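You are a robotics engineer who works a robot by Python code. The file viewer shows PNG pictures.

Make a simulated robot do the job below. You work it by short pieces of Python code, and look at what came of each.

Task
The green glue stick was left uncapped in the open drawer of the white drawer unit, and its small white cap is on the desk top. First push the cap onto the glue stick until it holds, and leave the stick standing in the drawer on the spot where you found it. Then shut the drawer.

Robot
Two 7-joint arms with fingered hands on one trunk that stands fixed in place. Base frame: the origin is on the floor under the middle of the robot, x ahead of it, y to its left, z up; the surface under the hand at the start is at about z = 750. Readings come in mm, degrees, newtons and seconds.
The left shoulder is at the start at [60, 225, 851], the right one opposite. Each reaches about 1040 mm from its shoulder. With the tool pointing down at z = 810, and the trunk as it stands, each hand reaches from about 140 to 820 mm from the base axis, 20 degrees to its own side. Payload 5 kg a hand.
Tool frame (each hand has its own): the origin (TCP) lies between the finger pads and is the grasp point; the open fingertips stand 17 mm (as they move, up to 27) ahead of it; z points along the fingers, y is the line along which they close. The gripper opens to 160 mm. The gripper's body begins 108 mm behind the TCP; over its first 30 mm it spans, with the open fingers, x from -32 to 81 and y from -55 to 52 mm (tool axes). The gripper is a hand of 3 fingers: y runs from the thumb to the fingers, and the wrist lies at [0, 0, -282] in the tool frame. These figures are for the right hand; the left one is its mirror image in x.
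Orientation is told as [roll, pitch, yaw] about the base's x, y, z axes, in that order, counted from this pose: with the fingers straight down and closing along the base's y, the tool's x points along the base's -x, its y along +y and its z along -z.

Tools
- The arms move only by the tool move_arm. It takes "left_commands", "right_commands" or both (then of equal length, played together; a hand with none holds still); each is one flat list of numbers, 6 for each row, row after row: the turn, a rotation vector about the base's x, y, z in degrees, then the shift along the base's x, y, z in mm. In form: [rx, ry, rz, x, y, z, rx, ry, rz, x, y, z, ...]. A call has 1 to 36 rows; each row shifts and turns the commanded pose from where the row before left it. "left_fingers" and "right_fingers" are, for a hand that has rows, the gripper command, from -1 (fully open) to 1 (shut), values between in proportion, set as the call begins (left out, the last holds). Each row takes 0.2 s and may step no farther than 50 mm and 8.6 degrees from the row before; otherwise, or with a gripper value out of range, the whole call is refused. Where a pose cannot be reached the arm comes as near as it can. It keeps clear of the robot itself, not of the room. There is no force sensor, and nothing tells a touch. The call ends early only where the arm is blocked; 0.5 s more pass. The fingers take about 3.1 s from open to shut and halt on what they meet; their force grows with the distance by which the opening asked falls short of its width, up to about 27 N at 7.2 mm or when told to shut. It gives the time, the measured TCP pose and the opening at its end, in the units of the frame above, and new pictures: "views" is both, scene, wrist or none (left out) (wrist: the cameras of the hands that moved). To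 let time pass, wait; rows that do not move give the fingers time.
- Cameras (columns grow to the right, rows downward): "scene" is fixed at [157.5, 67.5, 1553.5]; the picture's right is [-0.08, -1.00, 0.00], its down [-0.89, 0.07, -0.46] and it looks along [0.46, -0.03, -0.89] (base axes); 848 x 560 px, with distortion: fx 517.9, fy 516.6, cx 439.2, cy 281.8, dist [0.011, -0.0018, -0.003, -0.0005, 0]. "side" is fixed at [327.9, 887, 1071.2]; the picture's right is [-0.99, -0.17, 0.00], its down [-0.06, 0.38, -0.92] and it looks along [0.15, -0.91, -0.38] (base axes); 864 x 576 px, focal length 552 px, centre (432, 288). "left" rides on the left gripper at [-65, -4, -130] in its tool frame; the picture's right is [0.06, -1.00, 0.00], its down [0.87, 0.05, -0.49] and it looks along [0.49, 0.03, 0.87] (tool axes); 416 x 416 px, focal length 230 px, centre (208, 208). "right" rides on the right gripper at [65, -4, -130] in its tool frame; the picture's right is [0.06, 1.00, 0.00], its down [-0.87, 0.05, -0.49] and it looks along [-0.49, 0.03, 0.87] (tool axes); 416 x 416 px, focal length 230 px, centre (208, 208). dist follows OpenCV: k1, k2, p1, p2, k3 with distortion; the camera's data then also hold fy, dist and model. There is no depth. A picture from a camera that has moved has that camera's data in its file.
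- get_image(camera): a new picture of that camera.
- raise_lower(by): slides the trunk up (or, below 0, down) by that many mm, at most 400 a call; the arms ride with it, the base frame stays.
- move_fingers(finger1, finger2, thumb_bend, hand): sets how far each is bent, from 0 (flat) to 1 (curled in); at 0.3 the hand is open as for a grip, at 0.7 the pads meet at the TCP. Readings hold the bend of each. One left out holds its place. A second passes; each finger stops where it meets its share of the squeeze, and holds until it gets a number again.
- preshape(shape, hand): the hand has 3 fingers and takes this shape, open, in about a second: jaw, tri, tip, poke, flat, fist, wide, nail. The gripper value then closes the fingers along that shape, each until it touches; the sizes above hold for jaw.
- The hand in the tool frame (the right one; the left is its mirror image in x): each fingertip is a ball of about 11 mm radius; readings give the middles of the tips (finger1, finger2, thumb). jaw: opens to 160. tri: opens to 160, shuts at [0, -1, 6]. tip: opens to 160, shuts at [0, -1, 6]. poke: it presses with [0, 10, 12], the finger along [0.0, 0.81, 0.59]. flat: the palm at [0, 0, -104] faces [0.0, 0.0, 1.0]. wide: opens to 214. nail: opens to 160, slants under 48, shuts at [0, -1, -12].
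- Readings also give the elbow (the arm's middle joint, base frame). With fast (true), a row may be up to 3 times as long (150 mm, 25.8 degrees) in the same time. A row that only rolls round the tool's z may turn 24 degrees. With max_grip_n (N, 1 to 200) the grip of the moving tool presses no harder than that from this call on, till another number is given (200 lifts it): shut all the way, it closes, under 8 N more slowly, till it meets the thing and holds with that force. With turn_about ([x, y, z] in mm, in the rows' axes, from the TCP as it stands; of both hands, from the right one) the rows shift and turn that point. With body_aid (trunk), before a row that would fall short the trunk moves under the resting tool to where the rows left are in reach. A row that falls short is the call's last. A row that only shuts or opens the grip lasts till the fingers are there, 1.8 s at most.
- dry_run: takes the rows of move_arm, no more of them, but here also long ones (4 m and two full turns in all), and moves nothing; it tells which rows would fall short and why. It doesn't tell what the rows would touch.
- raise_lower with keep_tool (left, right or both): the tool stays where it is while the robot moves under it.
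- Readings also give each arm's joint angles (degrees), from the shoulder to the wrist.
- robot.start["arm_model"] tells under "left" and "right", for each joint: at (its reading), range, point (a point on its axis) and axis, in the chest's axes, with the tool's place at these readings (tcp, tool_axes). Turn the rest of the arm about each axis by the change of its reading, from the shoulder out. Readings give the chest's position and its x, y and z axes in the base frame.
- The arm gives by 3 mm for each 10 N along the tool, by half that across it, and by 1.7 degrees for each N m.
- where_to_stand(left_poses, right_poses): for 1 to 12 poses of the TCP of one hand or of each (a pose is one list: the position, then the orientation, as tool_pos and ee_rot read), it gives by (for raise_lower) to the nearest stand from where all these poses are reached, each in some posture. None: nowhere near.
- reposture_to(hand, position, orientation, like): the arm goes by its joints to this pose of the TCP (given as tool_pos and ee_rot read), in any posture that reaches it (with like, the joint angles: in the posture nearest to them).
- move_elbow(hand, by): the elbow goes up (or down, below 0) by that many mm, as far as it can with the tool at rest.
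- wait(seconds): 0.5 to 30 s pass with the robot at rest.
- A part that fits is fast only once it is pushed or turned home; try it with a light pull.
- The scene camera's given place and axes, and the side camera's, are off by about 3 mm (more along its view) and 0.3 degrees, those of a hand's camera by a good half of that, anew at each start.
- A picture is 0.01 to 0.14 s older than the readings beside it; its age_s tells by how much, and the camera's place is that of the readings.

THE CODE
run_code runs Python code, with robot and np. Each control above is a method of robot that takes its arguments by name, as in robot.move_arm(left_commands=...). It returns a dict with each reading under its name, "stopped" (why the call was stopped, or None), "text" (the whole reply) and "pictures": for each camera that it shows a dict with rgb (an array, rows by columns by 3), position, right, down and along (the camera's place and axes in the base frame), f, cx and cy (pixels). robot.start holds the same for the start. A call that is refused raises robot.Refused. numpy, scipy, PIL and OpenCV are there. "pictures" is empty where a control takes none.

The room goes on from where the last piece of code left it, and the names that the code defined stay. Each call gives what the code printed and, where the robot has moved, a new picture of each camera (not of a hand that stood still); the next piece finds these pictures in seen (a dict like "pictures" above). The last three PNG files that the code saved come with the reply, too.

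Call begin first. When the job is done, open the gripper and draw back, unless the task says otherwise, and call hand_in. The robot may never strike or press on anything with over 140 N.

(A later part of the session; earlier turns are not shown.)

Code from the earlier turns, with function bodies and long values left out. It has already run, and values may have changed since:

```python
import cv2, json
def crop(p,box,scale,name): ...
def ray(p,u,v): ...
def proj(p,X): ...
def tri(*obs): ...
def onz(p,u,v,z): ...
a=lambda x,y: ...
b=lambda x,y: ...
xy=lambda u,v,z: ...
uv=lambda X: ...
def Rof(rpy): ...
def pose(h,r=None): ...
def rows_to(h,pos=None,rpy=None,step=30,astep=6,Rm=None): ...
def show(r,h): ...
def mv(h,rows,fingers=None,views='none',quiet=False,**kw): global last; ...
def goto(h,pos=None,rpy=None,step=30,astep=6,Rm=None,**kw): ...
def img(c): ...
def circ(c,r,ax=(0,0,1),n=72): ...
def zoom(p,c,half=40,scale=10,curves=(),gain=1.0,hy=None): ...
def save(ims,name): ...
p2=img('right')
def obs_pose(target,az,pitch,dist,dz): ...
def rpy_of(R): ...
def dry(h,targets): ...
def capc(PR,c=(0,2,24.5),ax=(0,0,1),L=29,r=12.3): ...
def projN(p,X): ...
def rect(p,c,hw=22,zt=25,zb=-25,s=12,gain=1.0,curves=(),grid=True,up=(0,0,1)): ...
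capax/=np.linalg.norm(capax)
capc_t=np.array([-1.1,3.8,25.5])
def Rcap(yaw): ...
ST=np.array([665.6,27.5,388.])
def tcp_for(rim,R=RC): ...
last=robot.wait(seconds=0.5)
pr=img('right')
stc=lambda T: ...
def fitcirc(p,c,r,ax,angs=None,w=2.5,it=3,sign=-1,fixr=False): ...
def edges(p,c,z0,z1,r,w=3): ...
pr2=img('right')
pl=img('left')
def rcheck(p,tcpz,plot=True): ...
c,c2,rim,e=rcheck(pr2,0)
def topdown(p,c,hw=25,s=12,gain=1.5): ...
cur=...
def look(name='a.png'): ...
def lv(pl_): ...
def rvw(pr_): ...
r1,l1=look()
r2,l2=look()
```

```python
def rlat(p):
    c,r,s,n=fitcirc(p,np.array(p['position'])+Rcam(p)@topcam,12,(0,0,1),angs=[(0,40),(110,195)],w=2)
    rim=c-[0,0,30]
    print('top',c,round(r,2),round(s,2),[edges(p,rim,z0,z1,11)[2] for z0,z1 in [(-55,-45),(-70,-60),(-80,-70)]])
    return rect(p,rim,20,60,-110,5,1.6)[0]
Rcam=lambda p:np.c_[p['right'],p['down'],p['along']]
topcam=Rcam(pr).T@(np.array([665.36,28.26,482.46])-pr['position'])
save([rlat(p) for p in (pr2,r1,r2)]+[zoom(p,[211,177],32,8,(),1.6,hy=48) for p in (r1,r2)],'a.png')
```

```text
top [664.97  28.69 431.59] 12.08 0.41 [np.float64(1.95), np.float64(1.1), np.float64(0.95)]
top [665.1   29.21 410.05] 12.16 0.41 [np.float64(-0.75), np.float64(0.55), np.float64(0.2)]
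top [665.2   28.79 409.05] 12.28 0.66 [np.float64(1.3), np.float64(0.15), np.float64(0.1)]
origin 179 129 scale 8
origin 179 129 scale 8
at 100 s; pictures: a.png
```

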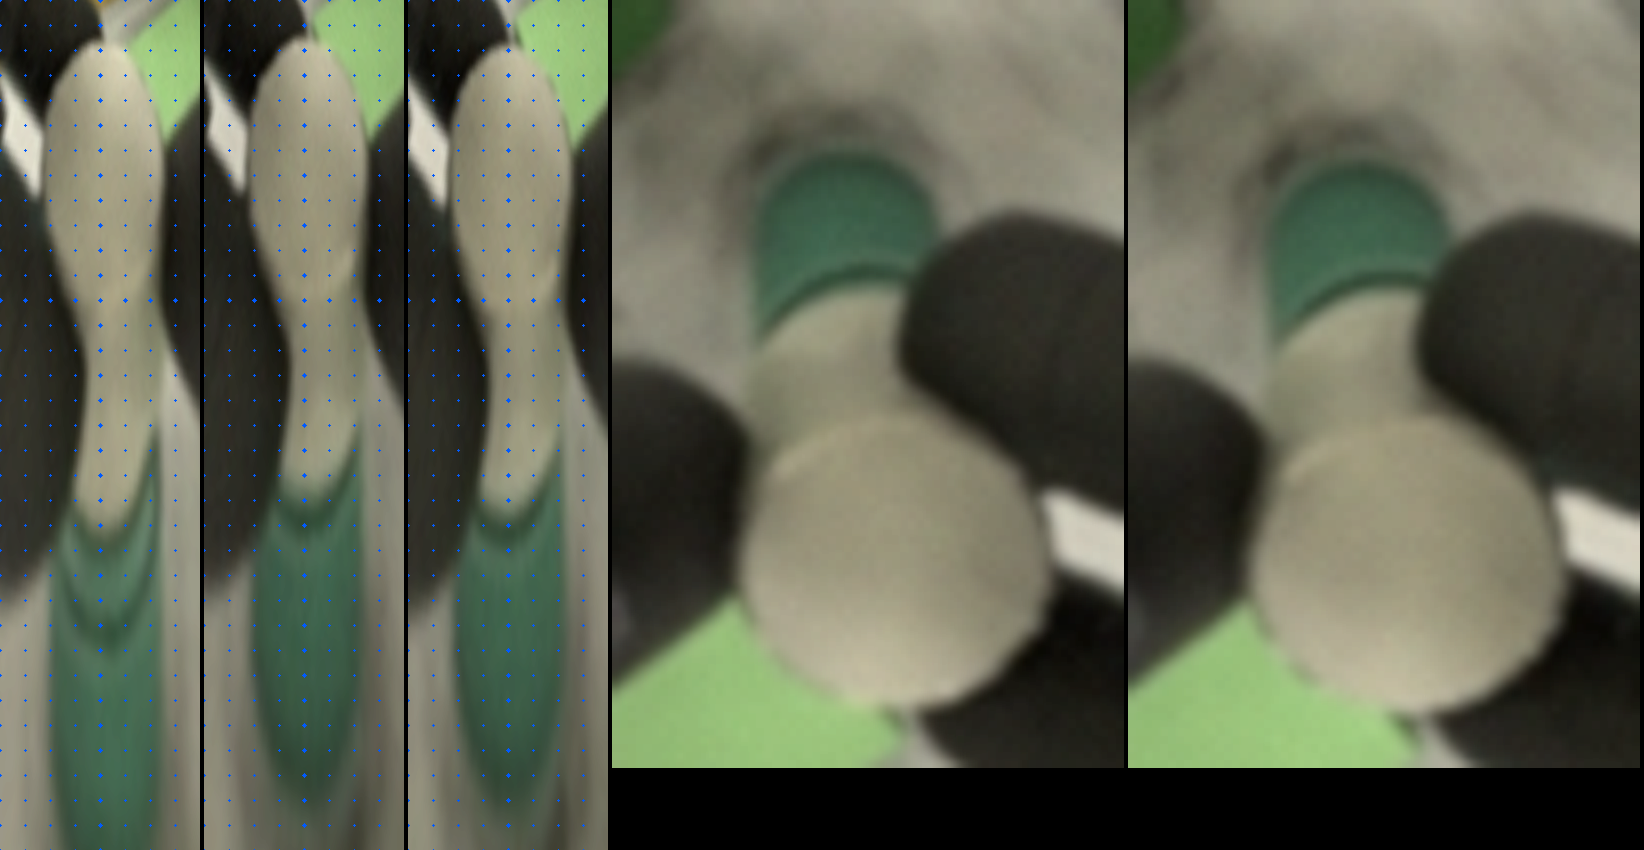

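```python
mv('right',[[0,0,0,-0.4,-0.05,0]]*3+[[0]*6]*2)
r1,l1=look();print(last['right_fingertips'])
mv('right',[[0,0,0,-0.3,-0.03,-1]]*4+[[0]*6]*2)
r2,l2=look();print(last['right_fingertips'])
save([lv(l1),lv(l2),rvw(r2)],'a.png')
```

```text
t 100.8 stop None right [663.4, 32.5, 404.8] [2.3, 1.9, -169.9] w 13.0 elbow [404.7, -28.9, 932.3] J [-34.4, 84.2, -29.7, 67.8, 2.7, 45.4, 84.2] chest 850.0
left stick -35 [-11.5   11.2   -0.15  22.7 ]
left stick -70 [-11.3   11.4    0.05  22.7 ]
[[14.5, 13.4, 6.0], [-14.3, 17.1, 6.4], [0.0, -17.3, 4.1]]
t 102.1 stop None right [662.8, 32.7, 402.9] [2.7, 1.7, -170.1] w 13.1 elbow [404.0, -24.7, 926.6] J [-34.5, 84.7, -29.9, 67.4, 2.7, 45.7, 84.7] chest 850.0
left stick -35 [-11.5   11.2   -0.15  22.7 ]
left stick -70 [-11.5   11.2   -0.15  22.7 ]
[[14.5, 13.4, 6.0], [-15.4, 17.1, 4.2], [0.0, -17.3, 4.1]]
origin 179 129 scale 8
at 102 s; pictures: scene, side, a.png
```

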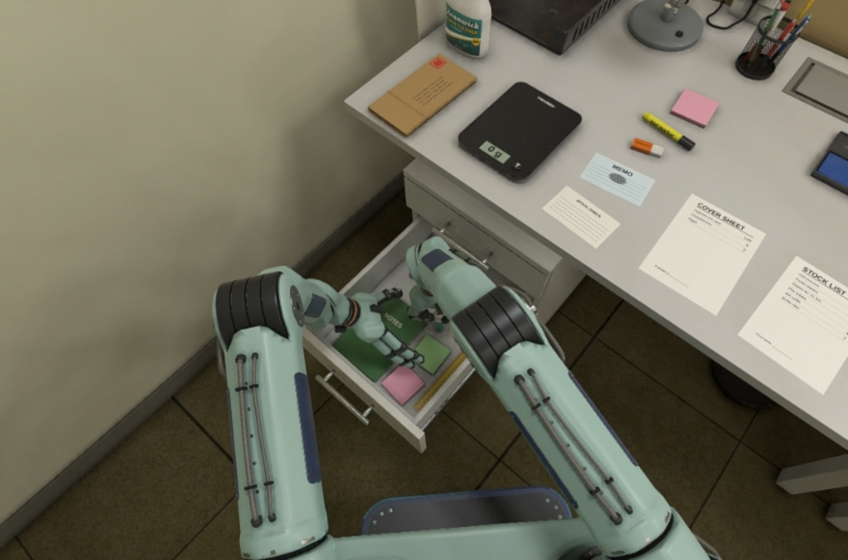

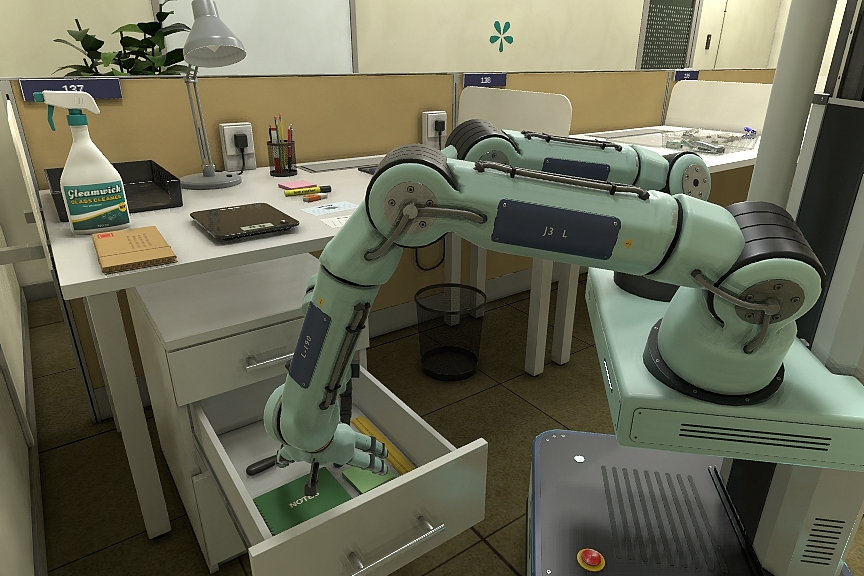

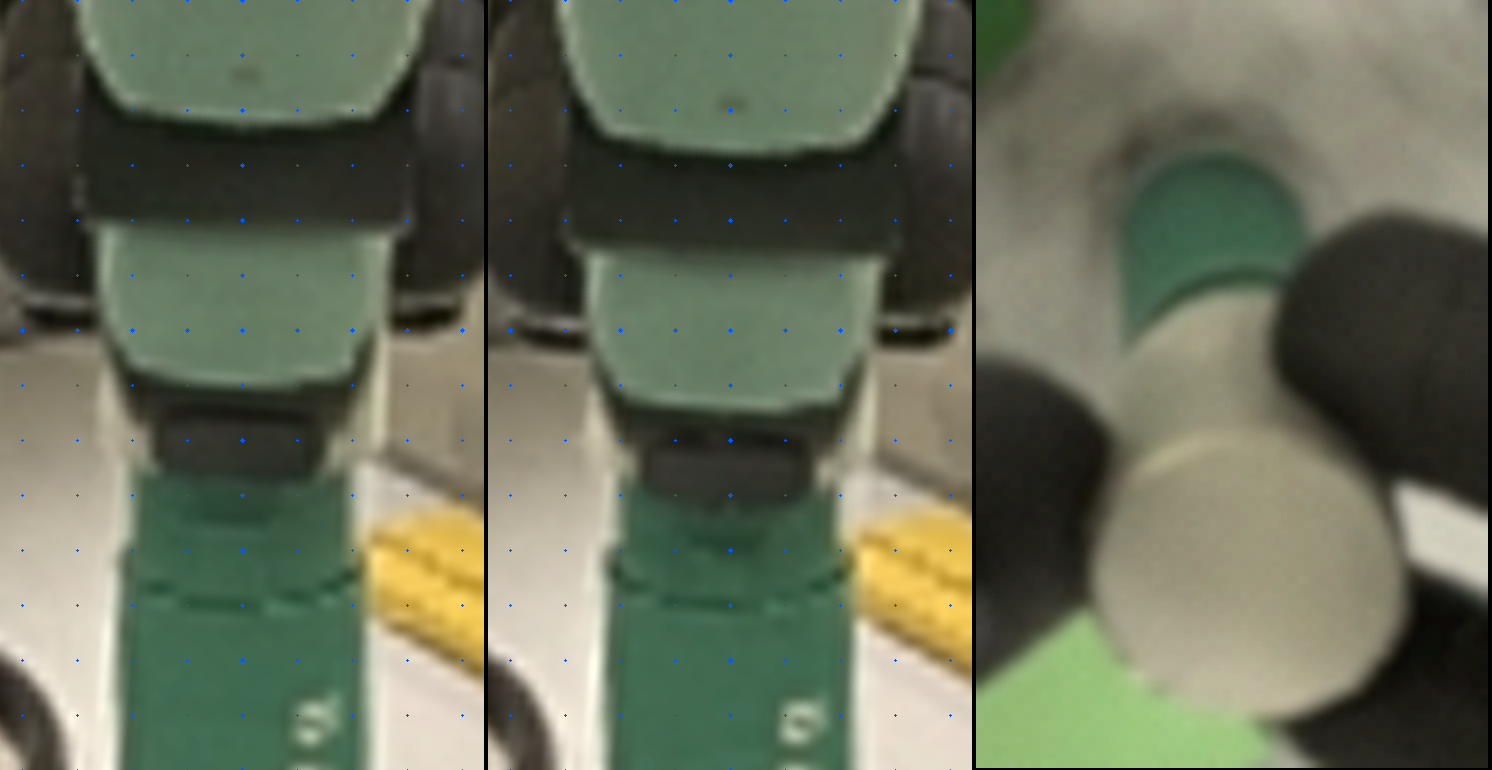

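```python
ims=[rlat(p) for p in (r1,r2)]
save(ims+[rect(p,ST,22,10,-30,14,1.5,grid=False)[0] for p in (l1,l2)],'a.png')
save([zoom(img('scene'),ST,20,14,(),1.5),zoom(l2,ST-[0,0,10],30,12,(),1.4)[::-1,::-1]],'b.png')
```

```text
top [663.66  29.54 408.86] 12.29 0.42 [np.float64(1.8), np.float64(0.25), np.float64(0.2)]
top [664.13  29.62 407.89] 12.36 0.58 [np.float64(0.05), np.float64(-1.3), np.float64(-1.3)]
origin 420 294 scale 14
origin 188 192 scale 12
at 102 s; pictures: a.png, b.png
```

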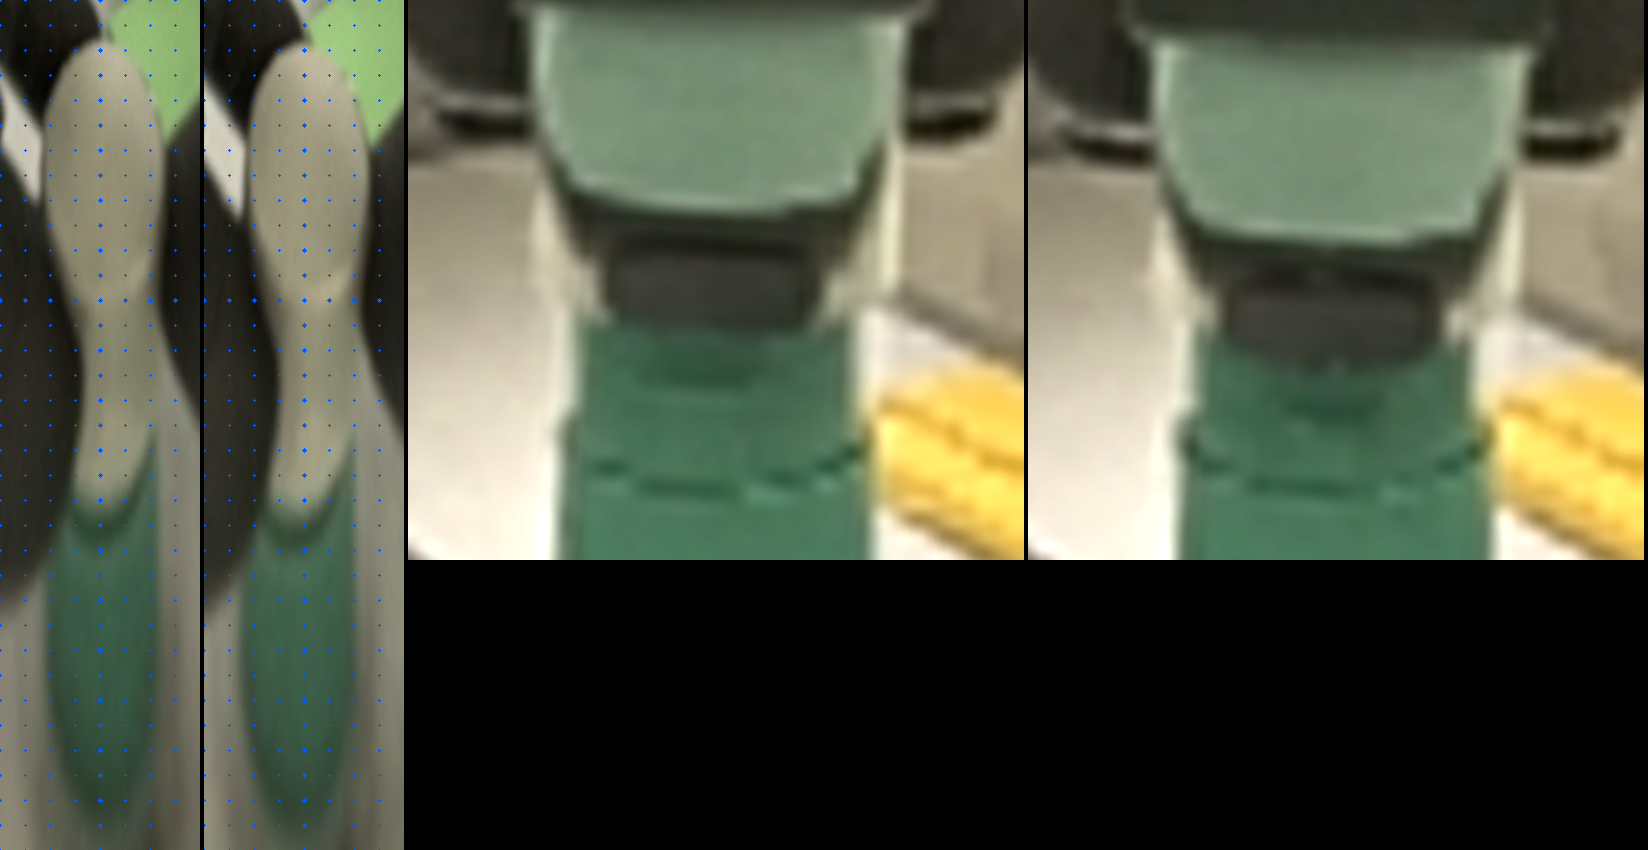

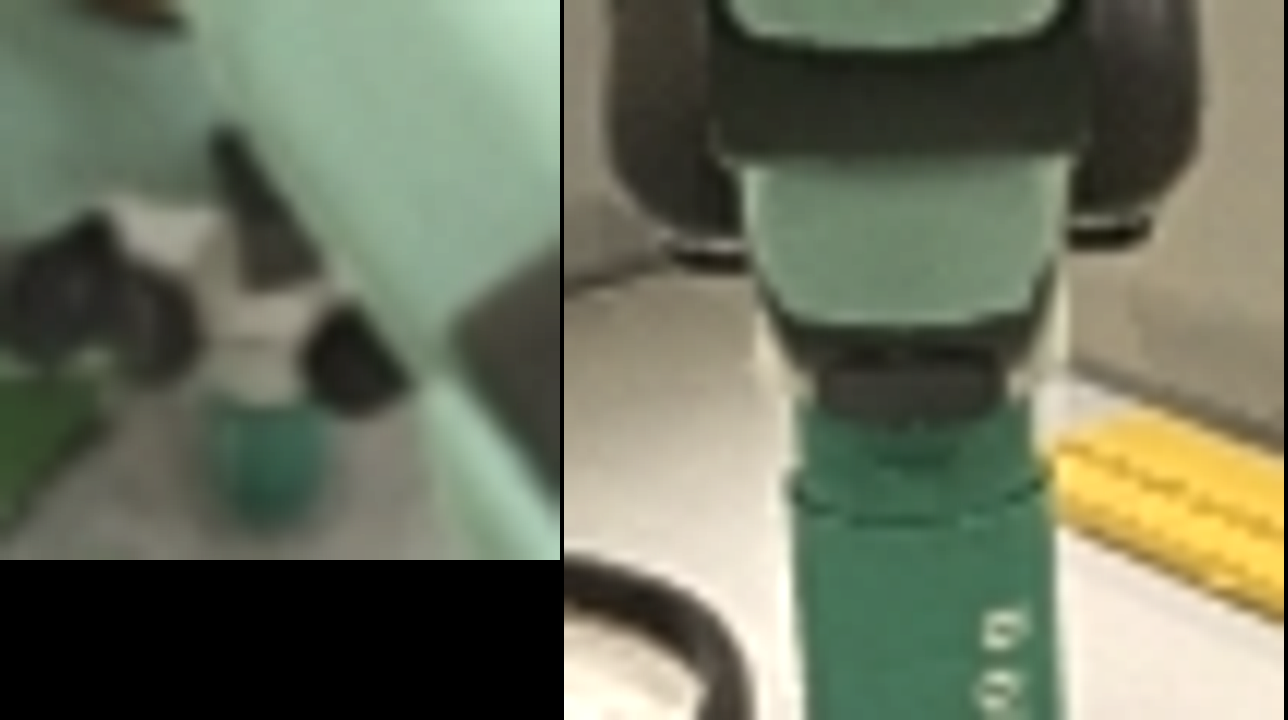

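```python
mv('right',[[0,0,0,0.3,0.03,1]]*7+[[0]*6]*2)
r1,l1=look();print(last['right_fingertips'])
save([lv(l1),rlat(r1),rvw(r1)],'a.png')
```

```text
t 104.0 stop None right [663.7, 31.7, 404.3] [2.5, 1.5, -170.1] w 12.6 elbow [404.1, -29.5, 928.2] J [-34.3, 84.5, -29.8, 67.2, 2.6, 46.3, 84.3] chest 850.0
left stick -35 [-11.6  11.   -0.3  22.6]
left stick -70 [-11.4   11.3   -0.05  22.7 ]
[[14.5, 13.4, 6.0], [-14.6, 16.3, 6.3], [0.0, -17.3, 4.1]]
top [664.28  28.44 408.68] 12.28 0.45 [np.float64(-1.2), np.float64(0.15), np.float64(0.35)]
origin 179 129 scale 8
at 104 s; pictures: scene, side, a.png
```

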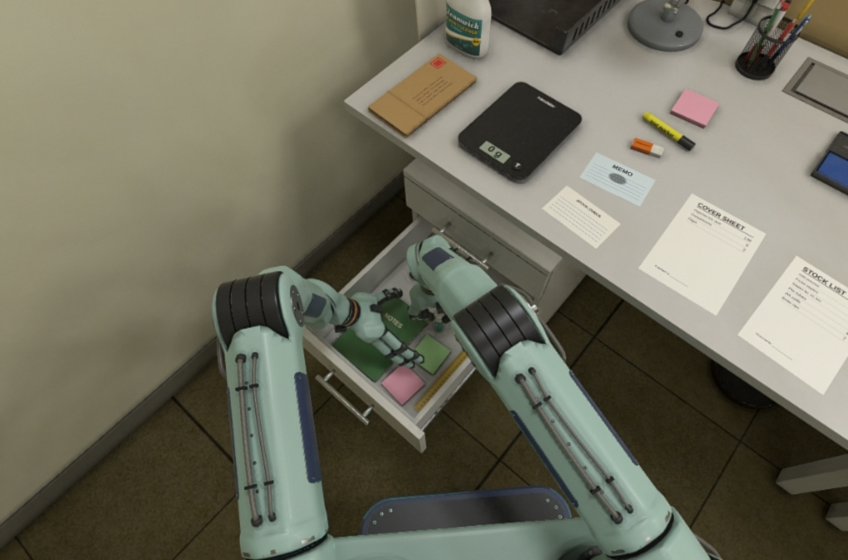

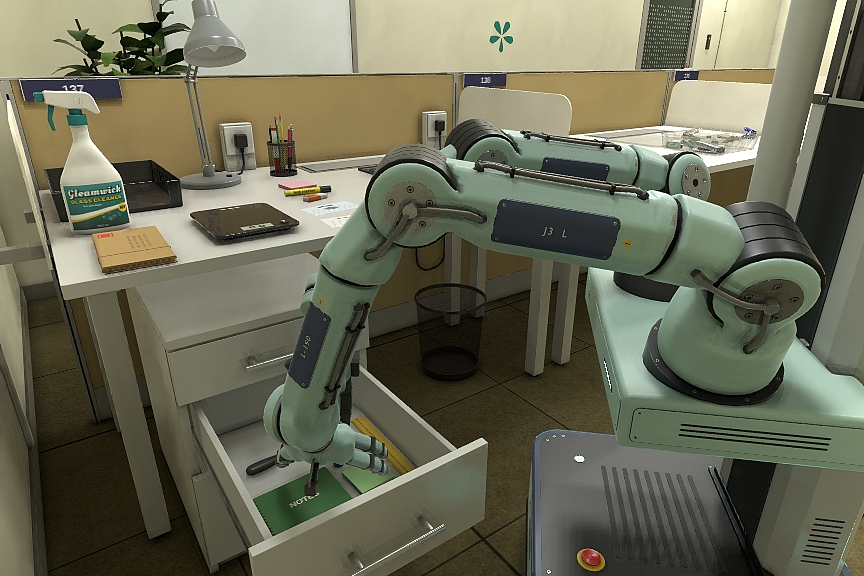

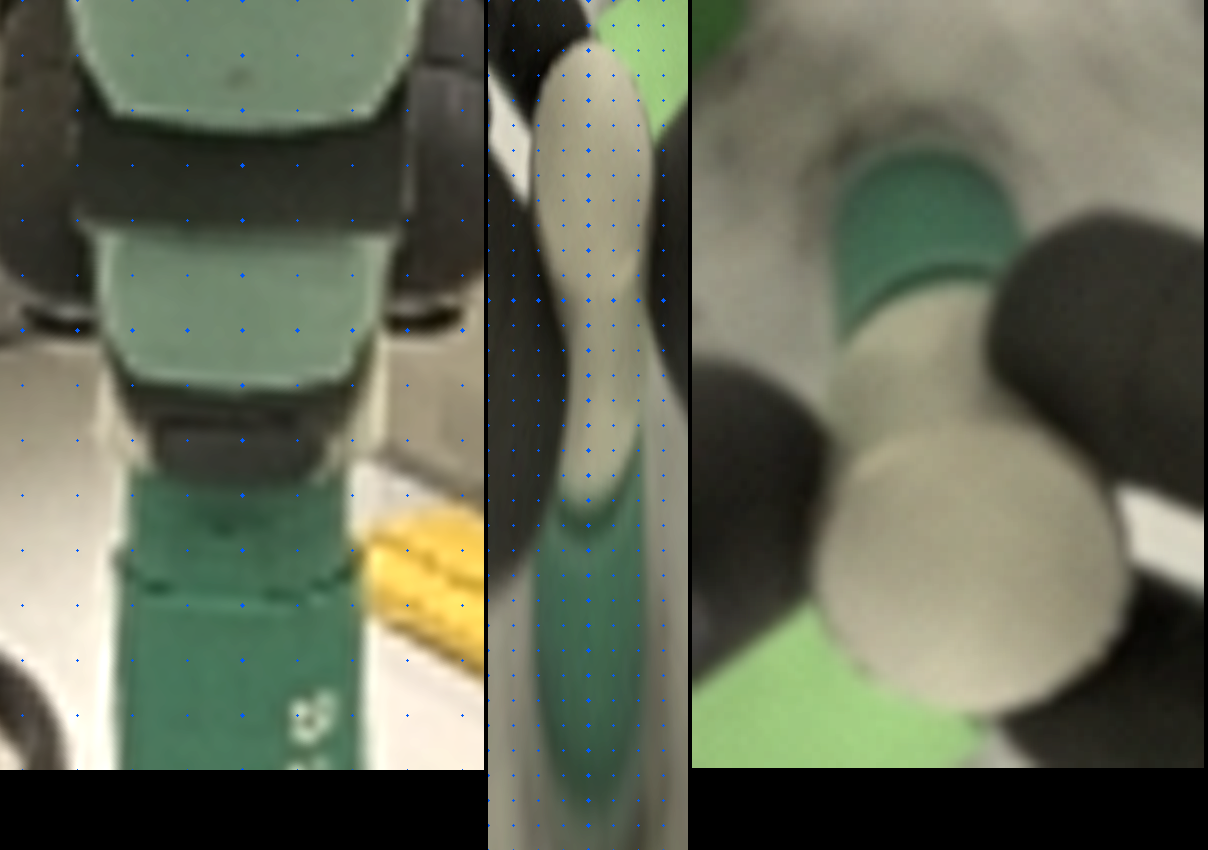

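```python
mv('right',[[0,0,0,0,0.3,0.3]]*2+[[0]*6]*3,fingers=1,max_grip_n=4)
mv('right',[[0]*6]*6,fingers=0.58)
r1,l1=look()
mv('right',[[0,0,0,0,0,6]]*6+[[0]*6]*2)
r2,l2=look()
save([lv(l1),lv(l2),rvw(r2)],'a.png')
```

```text
t 105.5 stop None right [663.6, 31.7, 404.2] [2.5, 1.5, -170.1] w 13.8 elbow [404.1, -29.5, 928.2] J [-34.3, 84.5, -29.8, 67.2, 2.6, 46.3, 84.3] chest 850.0
t 107.8 stop None right [663.6, 31.7, 403.9] [2.4, 1.5, -170.0] w 33.6 elbow [404.1, -29.5, 928.2] J [-34.3, 84.5, -29.8, 67.2, 2.6, 46.3, 84.2] chest 850.0
left stick -35 [-11.6   11.1   -0.25  22.7 ]
left stick -70 [-11.5   11.2   -0.15  22.7 ]
t 109.5 stop None right [664.1, 32.7, 440.6] [2.4, 1.5, -170.0] w 33.6 elbow [398.4, -27.0, 956.2] J [-35.9, 80.7, -30.4, 69.7, 1.8, 48.2, 83.5] chest 850.0
left stick -35 [-11.7   11.    -0.35  22.7 ]
left stick -70 [-11.5  11.1  -0.2  22.6]
origin 179 129 scale 8
at 110 s; pictures: scene, right, side, a.png
```

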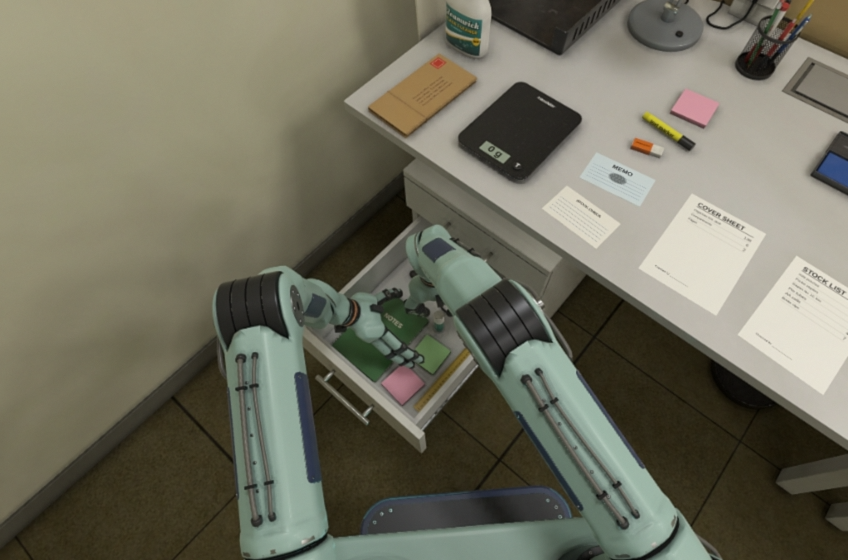

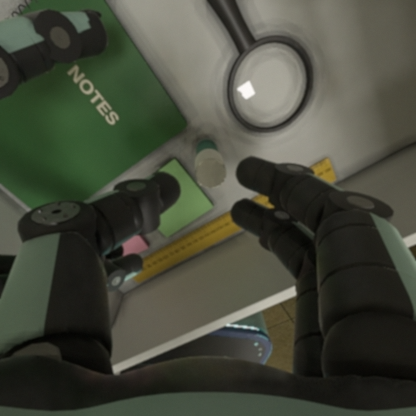

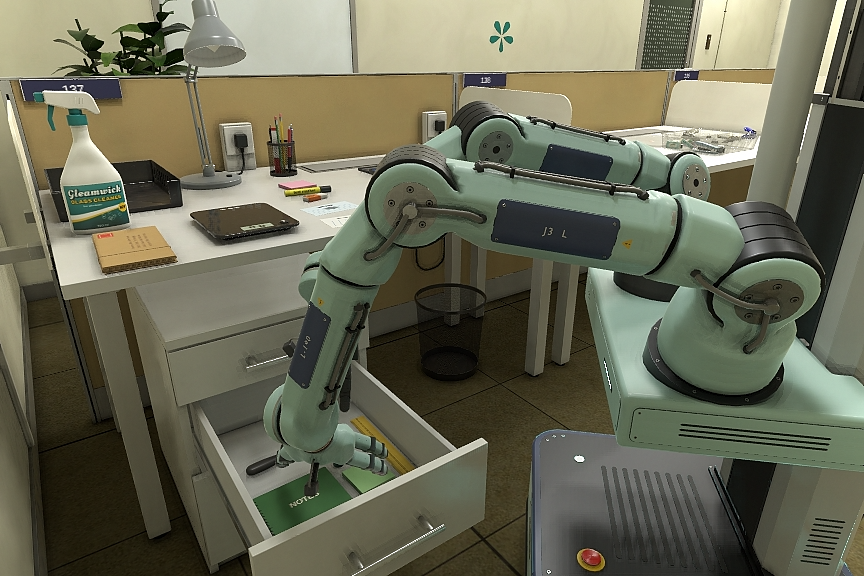

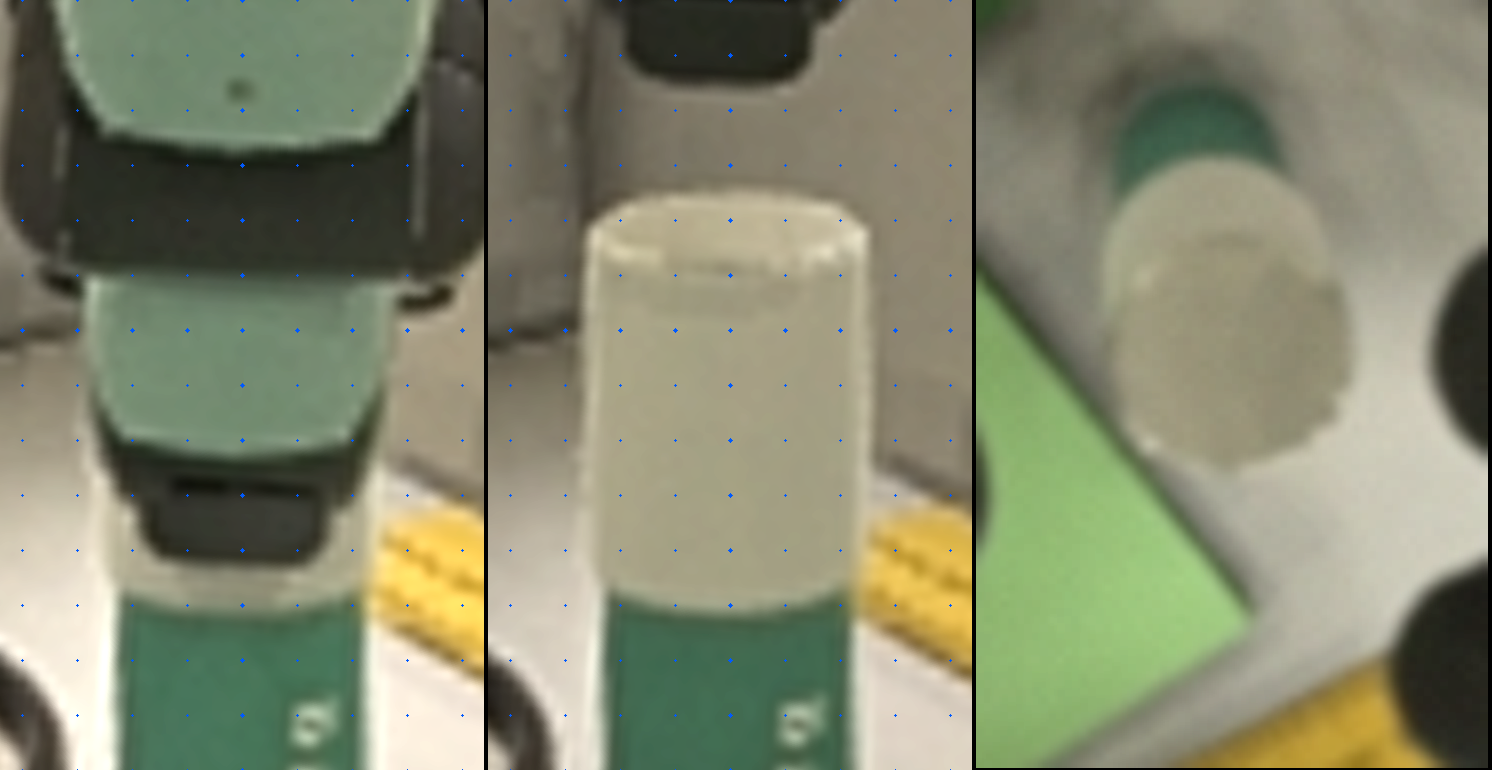

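```python
l_loose=l2
goto('right',[663.5,30.0,420],[0,0,-170],step=6,astep=1,fingers=0.5)
mv('right',[[0]*6]*2)
goto('right',[663.5,30.0,393.5],[0,0,-170],step=5)
mv('right',[[0]*6]*2)
r1,l1=look();print(last['right_fingertips'])
c,r,s,n=fitcirc(r1,[664,28,396.7],12,(0,0,1),angs=[(0,180)],w=3)
print(c,r,s,proj(r1,c), 'ref px',proj(p2,np.array(p2['position'])+Rcam(p2)@topcam))
save([lv(l1),zoom(r1,[211,193],60,7,[circ(c,r)],1.6,hy=48)],'a.png')
```

```text
t 110.7 stop None right [663.4, 29.6, 419.2] [0.2, -0.1, -170.2] w 39.1 elbow [406.5, -44.3, 940.1] J [-32.7, 82.3, -28.5, 67.4, 2.4, 49.0, 81.3] chest 850.0
t 111.2 stop None right [663.5, 29.6, 419.4] [0.2, 0.0, -170.1] w 39.1 elbow [406.5, -44.3, 940.1] J [-32.7, 82.2, -28.4, 67.5, 2.4, 48.9, 81.3] chest 850.0
t 112.8 stop None right [663.0, 30.0, 394.9] [0.2, 0.0, -170.1] w 39.1 elbow [413.0, -43.3, 917.0] J [-31.6, 85.1, -28.1, 65.5, 3.0, 47.7, 81.7] chest 850.0
t 113.2 stop None right [663.0, 29.9, 394.8] [0.2, 0.0, -170.1] w 39.1 elbow [413.0, -43.3, 917.0] J [-31.6, 85.0, -28.1, 65.5, 3.0, 47.6, 81.7] chest 850.0
left stick -35 [-11.7  10.9  -0.4  22.6]
left stick -70 [-11.6   11.1   -0.25  22.7 ]
[[15.1, 31.3, 5.9], [-16.2, 30.6, 7.9], [-0.1, -31.6, 4.4]]
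[662.91  26.98 396.7 ] 11.195384052149434 0.41541162213351335 [210.62 199.29] ref px [213.97 200.42]
origin 151 145 scale 7
at 113 s; pictures: scene, right, side, a.png
```

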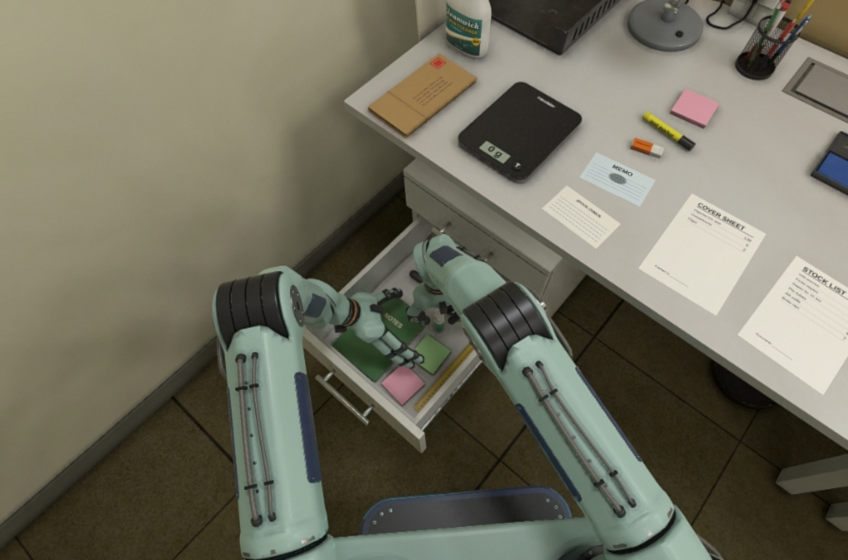

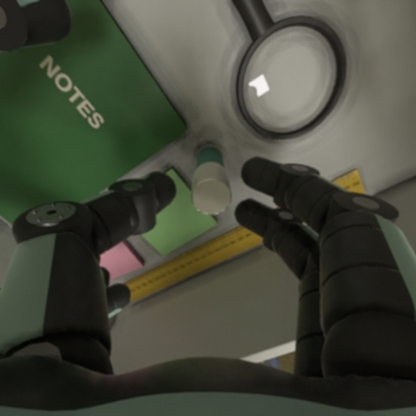

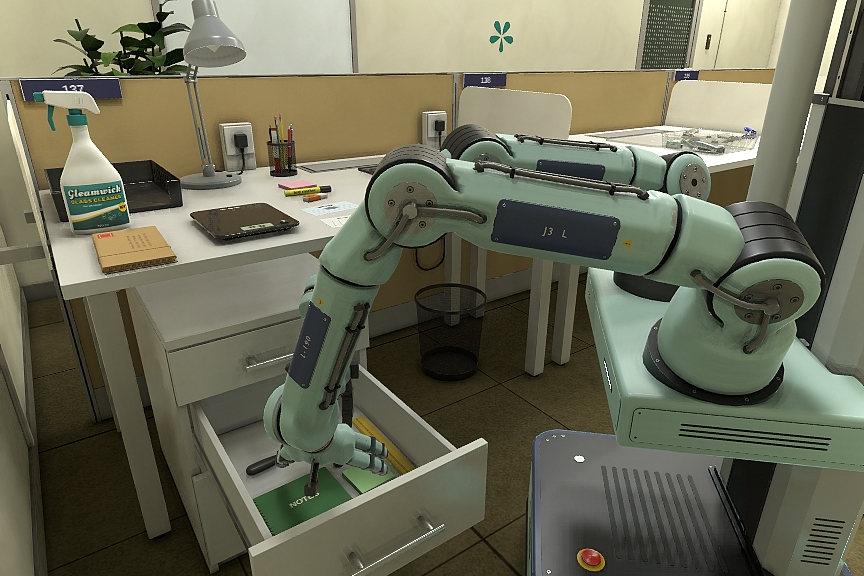

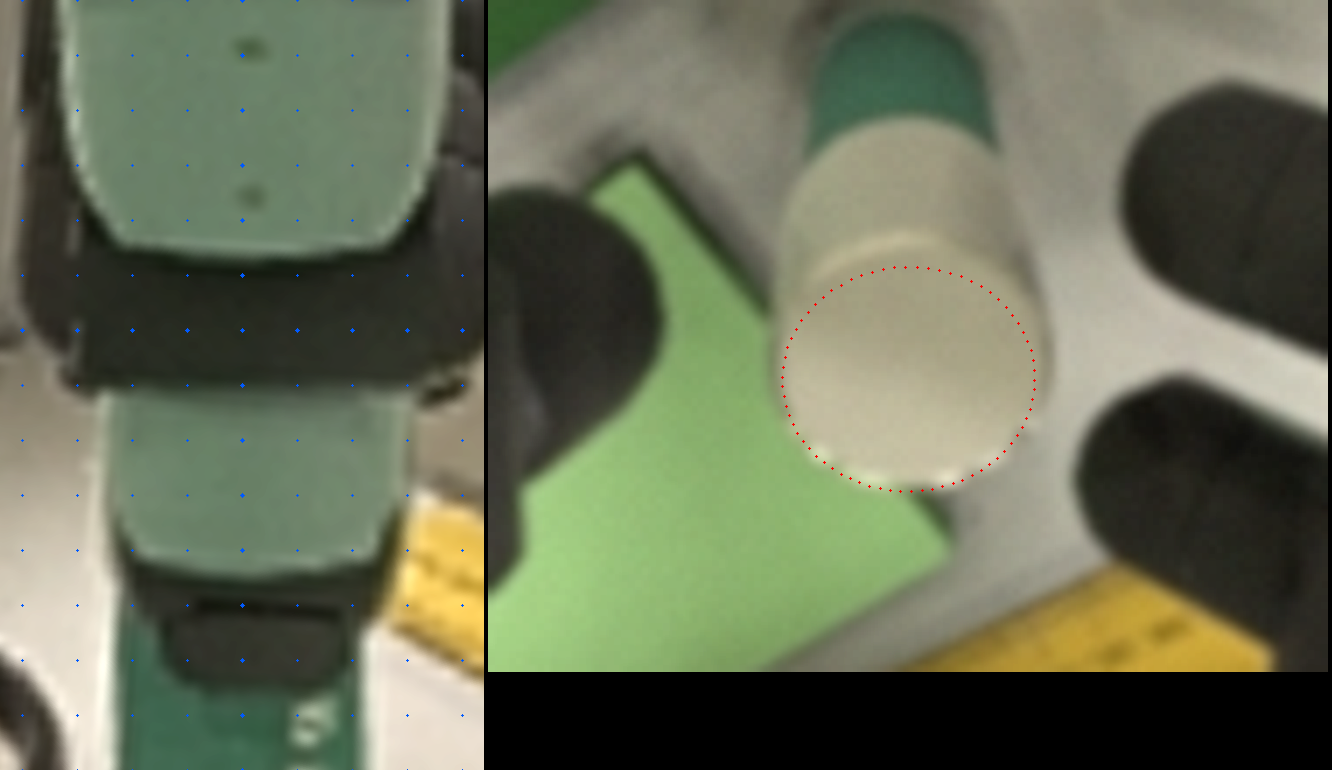

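```python
mv('right',[[0,0,0,0.6,0.35,-0.3]]*2+[[0]*6]*3)
r0,l0=look()
mv('right',[[0]*6]*10,fingers=1,max_grip_n=5)
r1,l1=look();print(last['right_fingertips'])
save([lv(l0),lv(l1),rvw(r0),rvw(r1)],'a.png')
```

```text
t 114.3 stop None right [663.6, 31.4, 394.7] [0.2, 0.0, -170.1] w 39.1 elbow [413.6, -41.2, 918.5] J [-31.6, 85.2, -28.2, 65.1, 2.9, 47.9, 81.7] chest 850.0
left stick -35 [-11.7   11.    -0.35  22.7 ]
left stick -70 [-11.5  11.1  -0.2  22.6]
t 117.3 stop None right [663.6, 31.4, 394.4] [0.2, 0.0, -170.1] w 14.1 elbow [413.6, -41.2, 918.5] J [-31.6, 85.3, -28.2, 65.0, 2.9, 47.9, 81.7] chest 850.0
left stick -35 [-11.9  10.9  -0.5  22.8]
left stick -70 [-11.8  10.8  -0.5  22.6]
[[15.1, 19.5, 6.6], [-15.0, 16.2, 7.6], [0.1, -19.0, 4.8]]
origin 179 129 scale 8
origin 179 129 scale 8
at 117 s; pictures: scene, right, side
```

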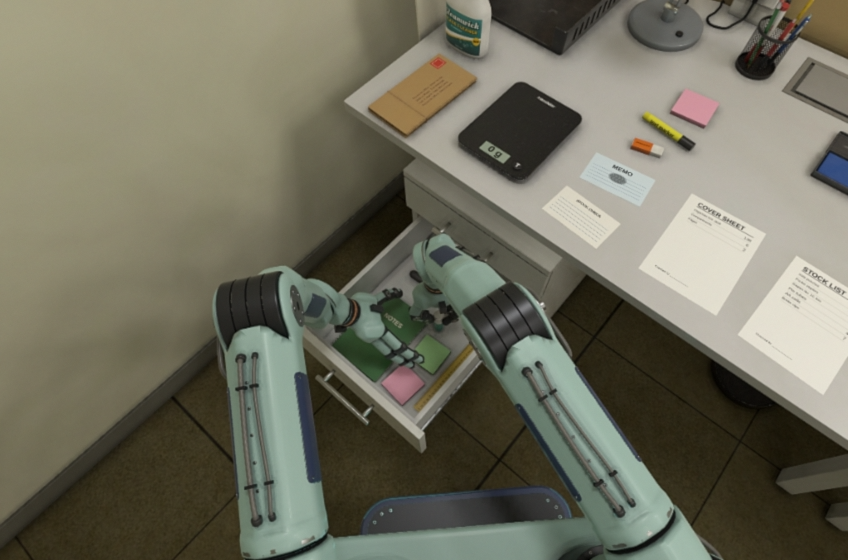

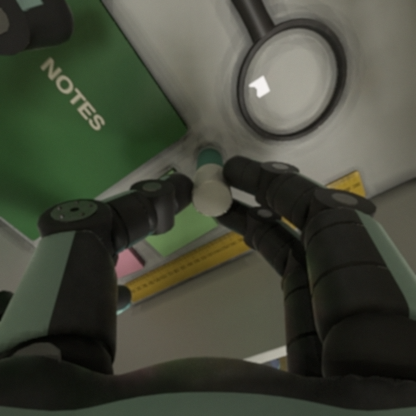

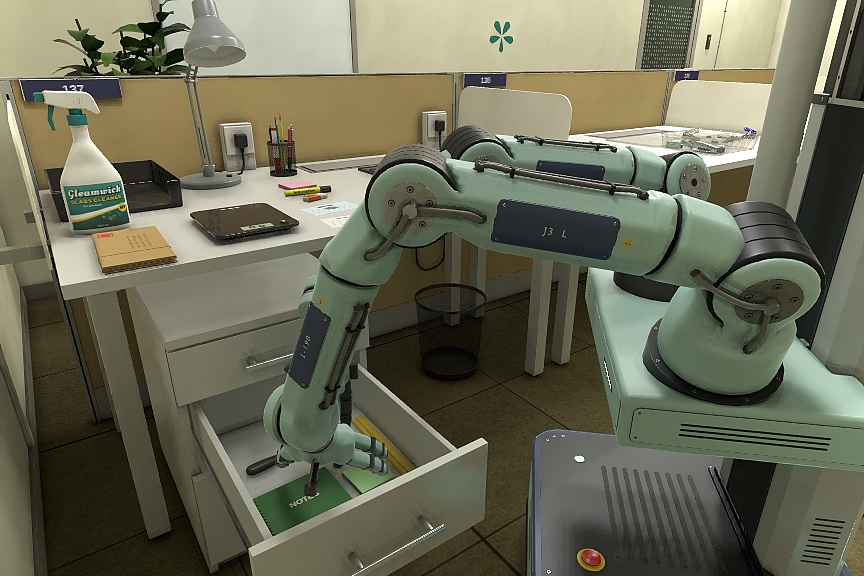

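```python
mv('right',[[0]*6]*6,fingers=1,max_grip_n=24)
r0,l0=look();print(last['right_fingertips'])
mv('right',[[0,0,0,-0.25,-0.03,-1]]*5+[[0]*6]*2)
r1,l1=look();print(last['right_fingertips'])
lv2=lambda p:rect(p,ST,20,15,-85,7,1.3)[0]
save([lv2(l0),lv2(l1),rvw(r0),rvw(r1)],'a.png')
```

```text
t 118.6 stop None right [663.6, 31.5, 394.3] [0.2, 0.0, -170.1] w 13.4 elbow [413.6, -41.2, 918.5] J [-31.6, 85.3, -28.2, 65.0, 2.9, 47.9, 81.7] chest 850.0
left stick -35 [-12.5  10.5  -1.   23. ]
left stick -70 [-12.9   9.9  -1.5  22.8]
[[14.6, 17.3, 5.6], [-14.7, 15.1, 6.6], [-0.1, -17.6, 3.7]]
t 120.1 stop None right [663.2, 31.6, 392.3] [0.2, 0.1, -170.2] w 13.8 elbow [413.3, -40.9, 918.1] J [-31.6, 85.4, -28.2, 65.0, 3.0, 47.6, 81.8] chest 850.1
left stick -35 [-12.7  10.1  -1.3  22.8]
left stick -70 [-13.1   9.9  -1.6  23. ]
[[14.6, 17.7, 5.4], [-14.4, 14.2, 5.7], [-0.1, -17.6, 3.7]]
origin 179 129 scale 8
origin 179 129 scale 8
at 120 s; pictures: scene, side, a.png
```

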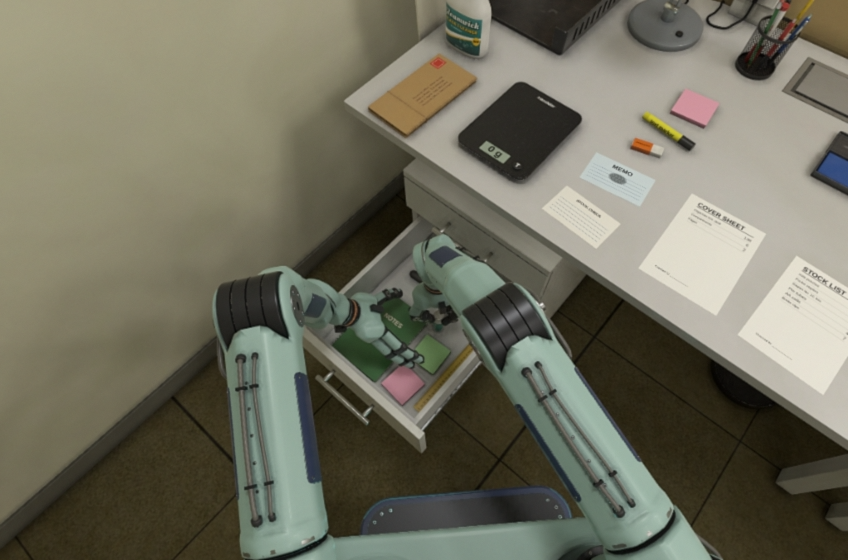

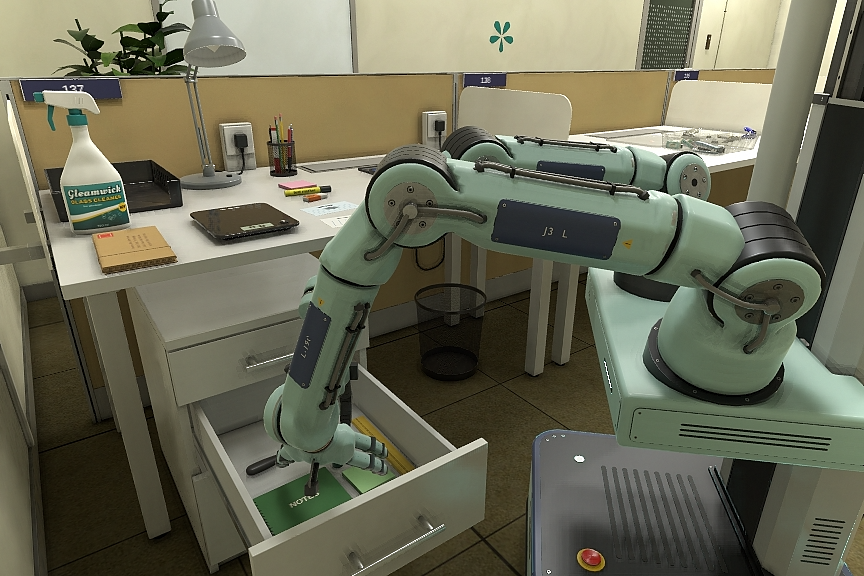

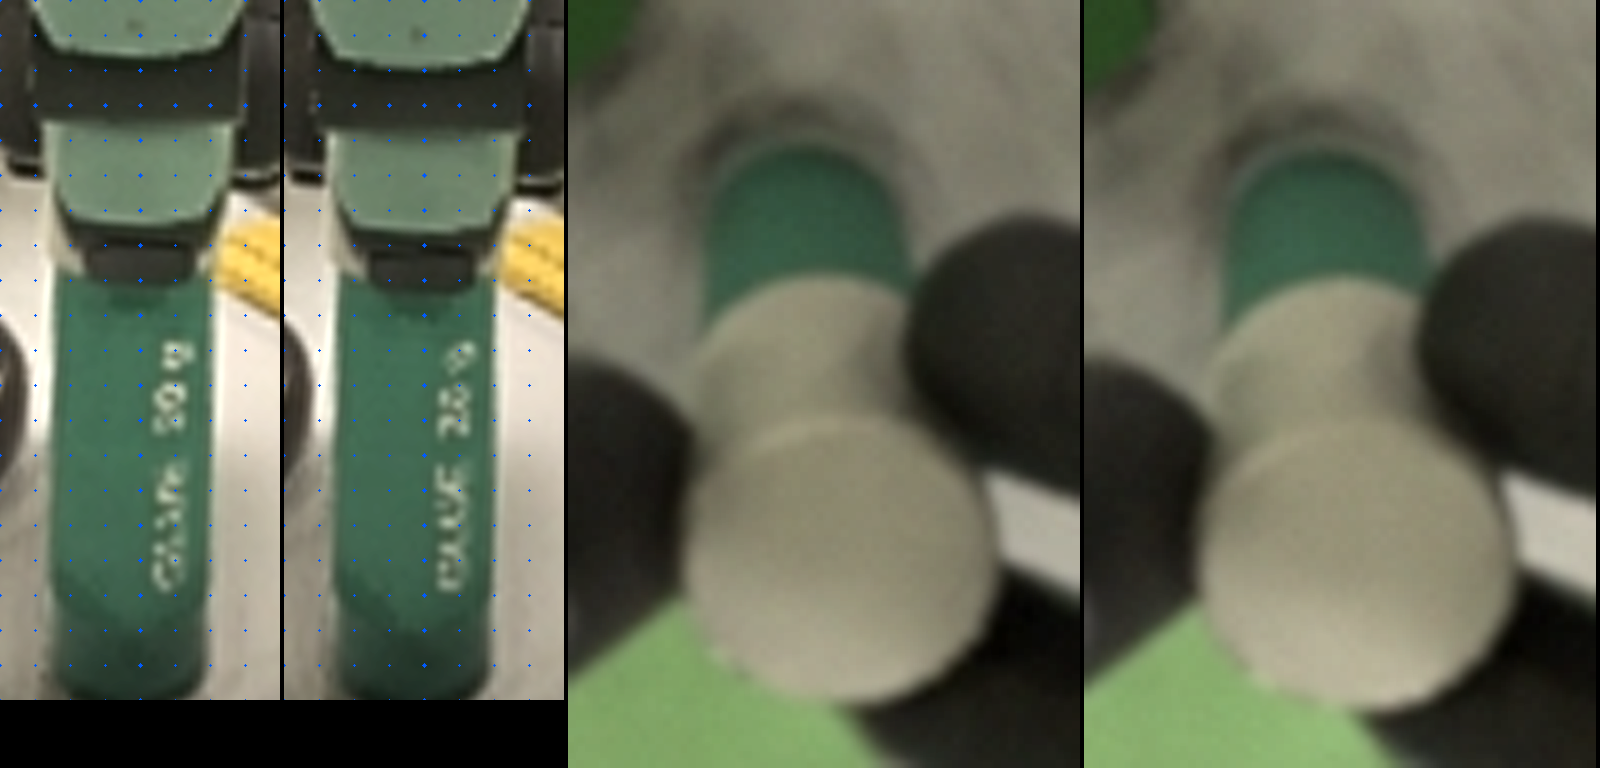

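```python
mv('right',[[0,0,0,-0.2,-0.03,-1]]*4+[[0]*6]*2)
r0,l0=look();print(last['right_fingertips'])
e1=edges(l0,ST,-35,-27,11)[2];e2=edges(l0,ST,-70,-60,11)[2]
if abs(e1-e2)<1.2:
    mv('right',[[0,0,0,-0.2,-0.03,-1]]*3+[[0]*6]*4)
r1,l1=look();print(last['right_fingertips'])
save([lv2(l0),lv2(l1),rvw(r0),rvw(r1)],'a.png')
```

```text
t 121.4 stop None right [664.4, 32.2, 390.7] [0.2, 0.2, -170.2] w 14.2 elbow [412.8, -40.0, 915.8] J [-31.6, 85.5, -28.2, 64.9, 3.1, 47.4, 81.9] chest 850.1
left stick -35 [-12.7  10.1  -1.3  22.8]
left stick -70 [-12.9   9.9  -1.5  22.8]
[[14.6, 17.7, 5.4], [-14.4, 14.2, 5.7], [-0.1, -17.6, 3.7]]
t 122.9 stop None right [664.7, 32.5, 390.2] [0.2, 0.5, -170.1] w 15.0 elbow [411.1, -40.0, 913.7] J [-31.6, 85.7, -28.2, 64.7, 3.1, 47.4, 81.9] chest 850.4
left stick -35 [-13.   10.   -1.5  23. ]
left stick -70 [-12.9   10.    -1.45  22.9 ]
[[14.6, 17.7, 5.4], [-14.4, 14.2, 5.7], [-0.1, -17.6, 3.7]]
origin 179 129 scale 8
origin 179 129 scale 8
at 123 s; pictures: scene, side, a.png
```

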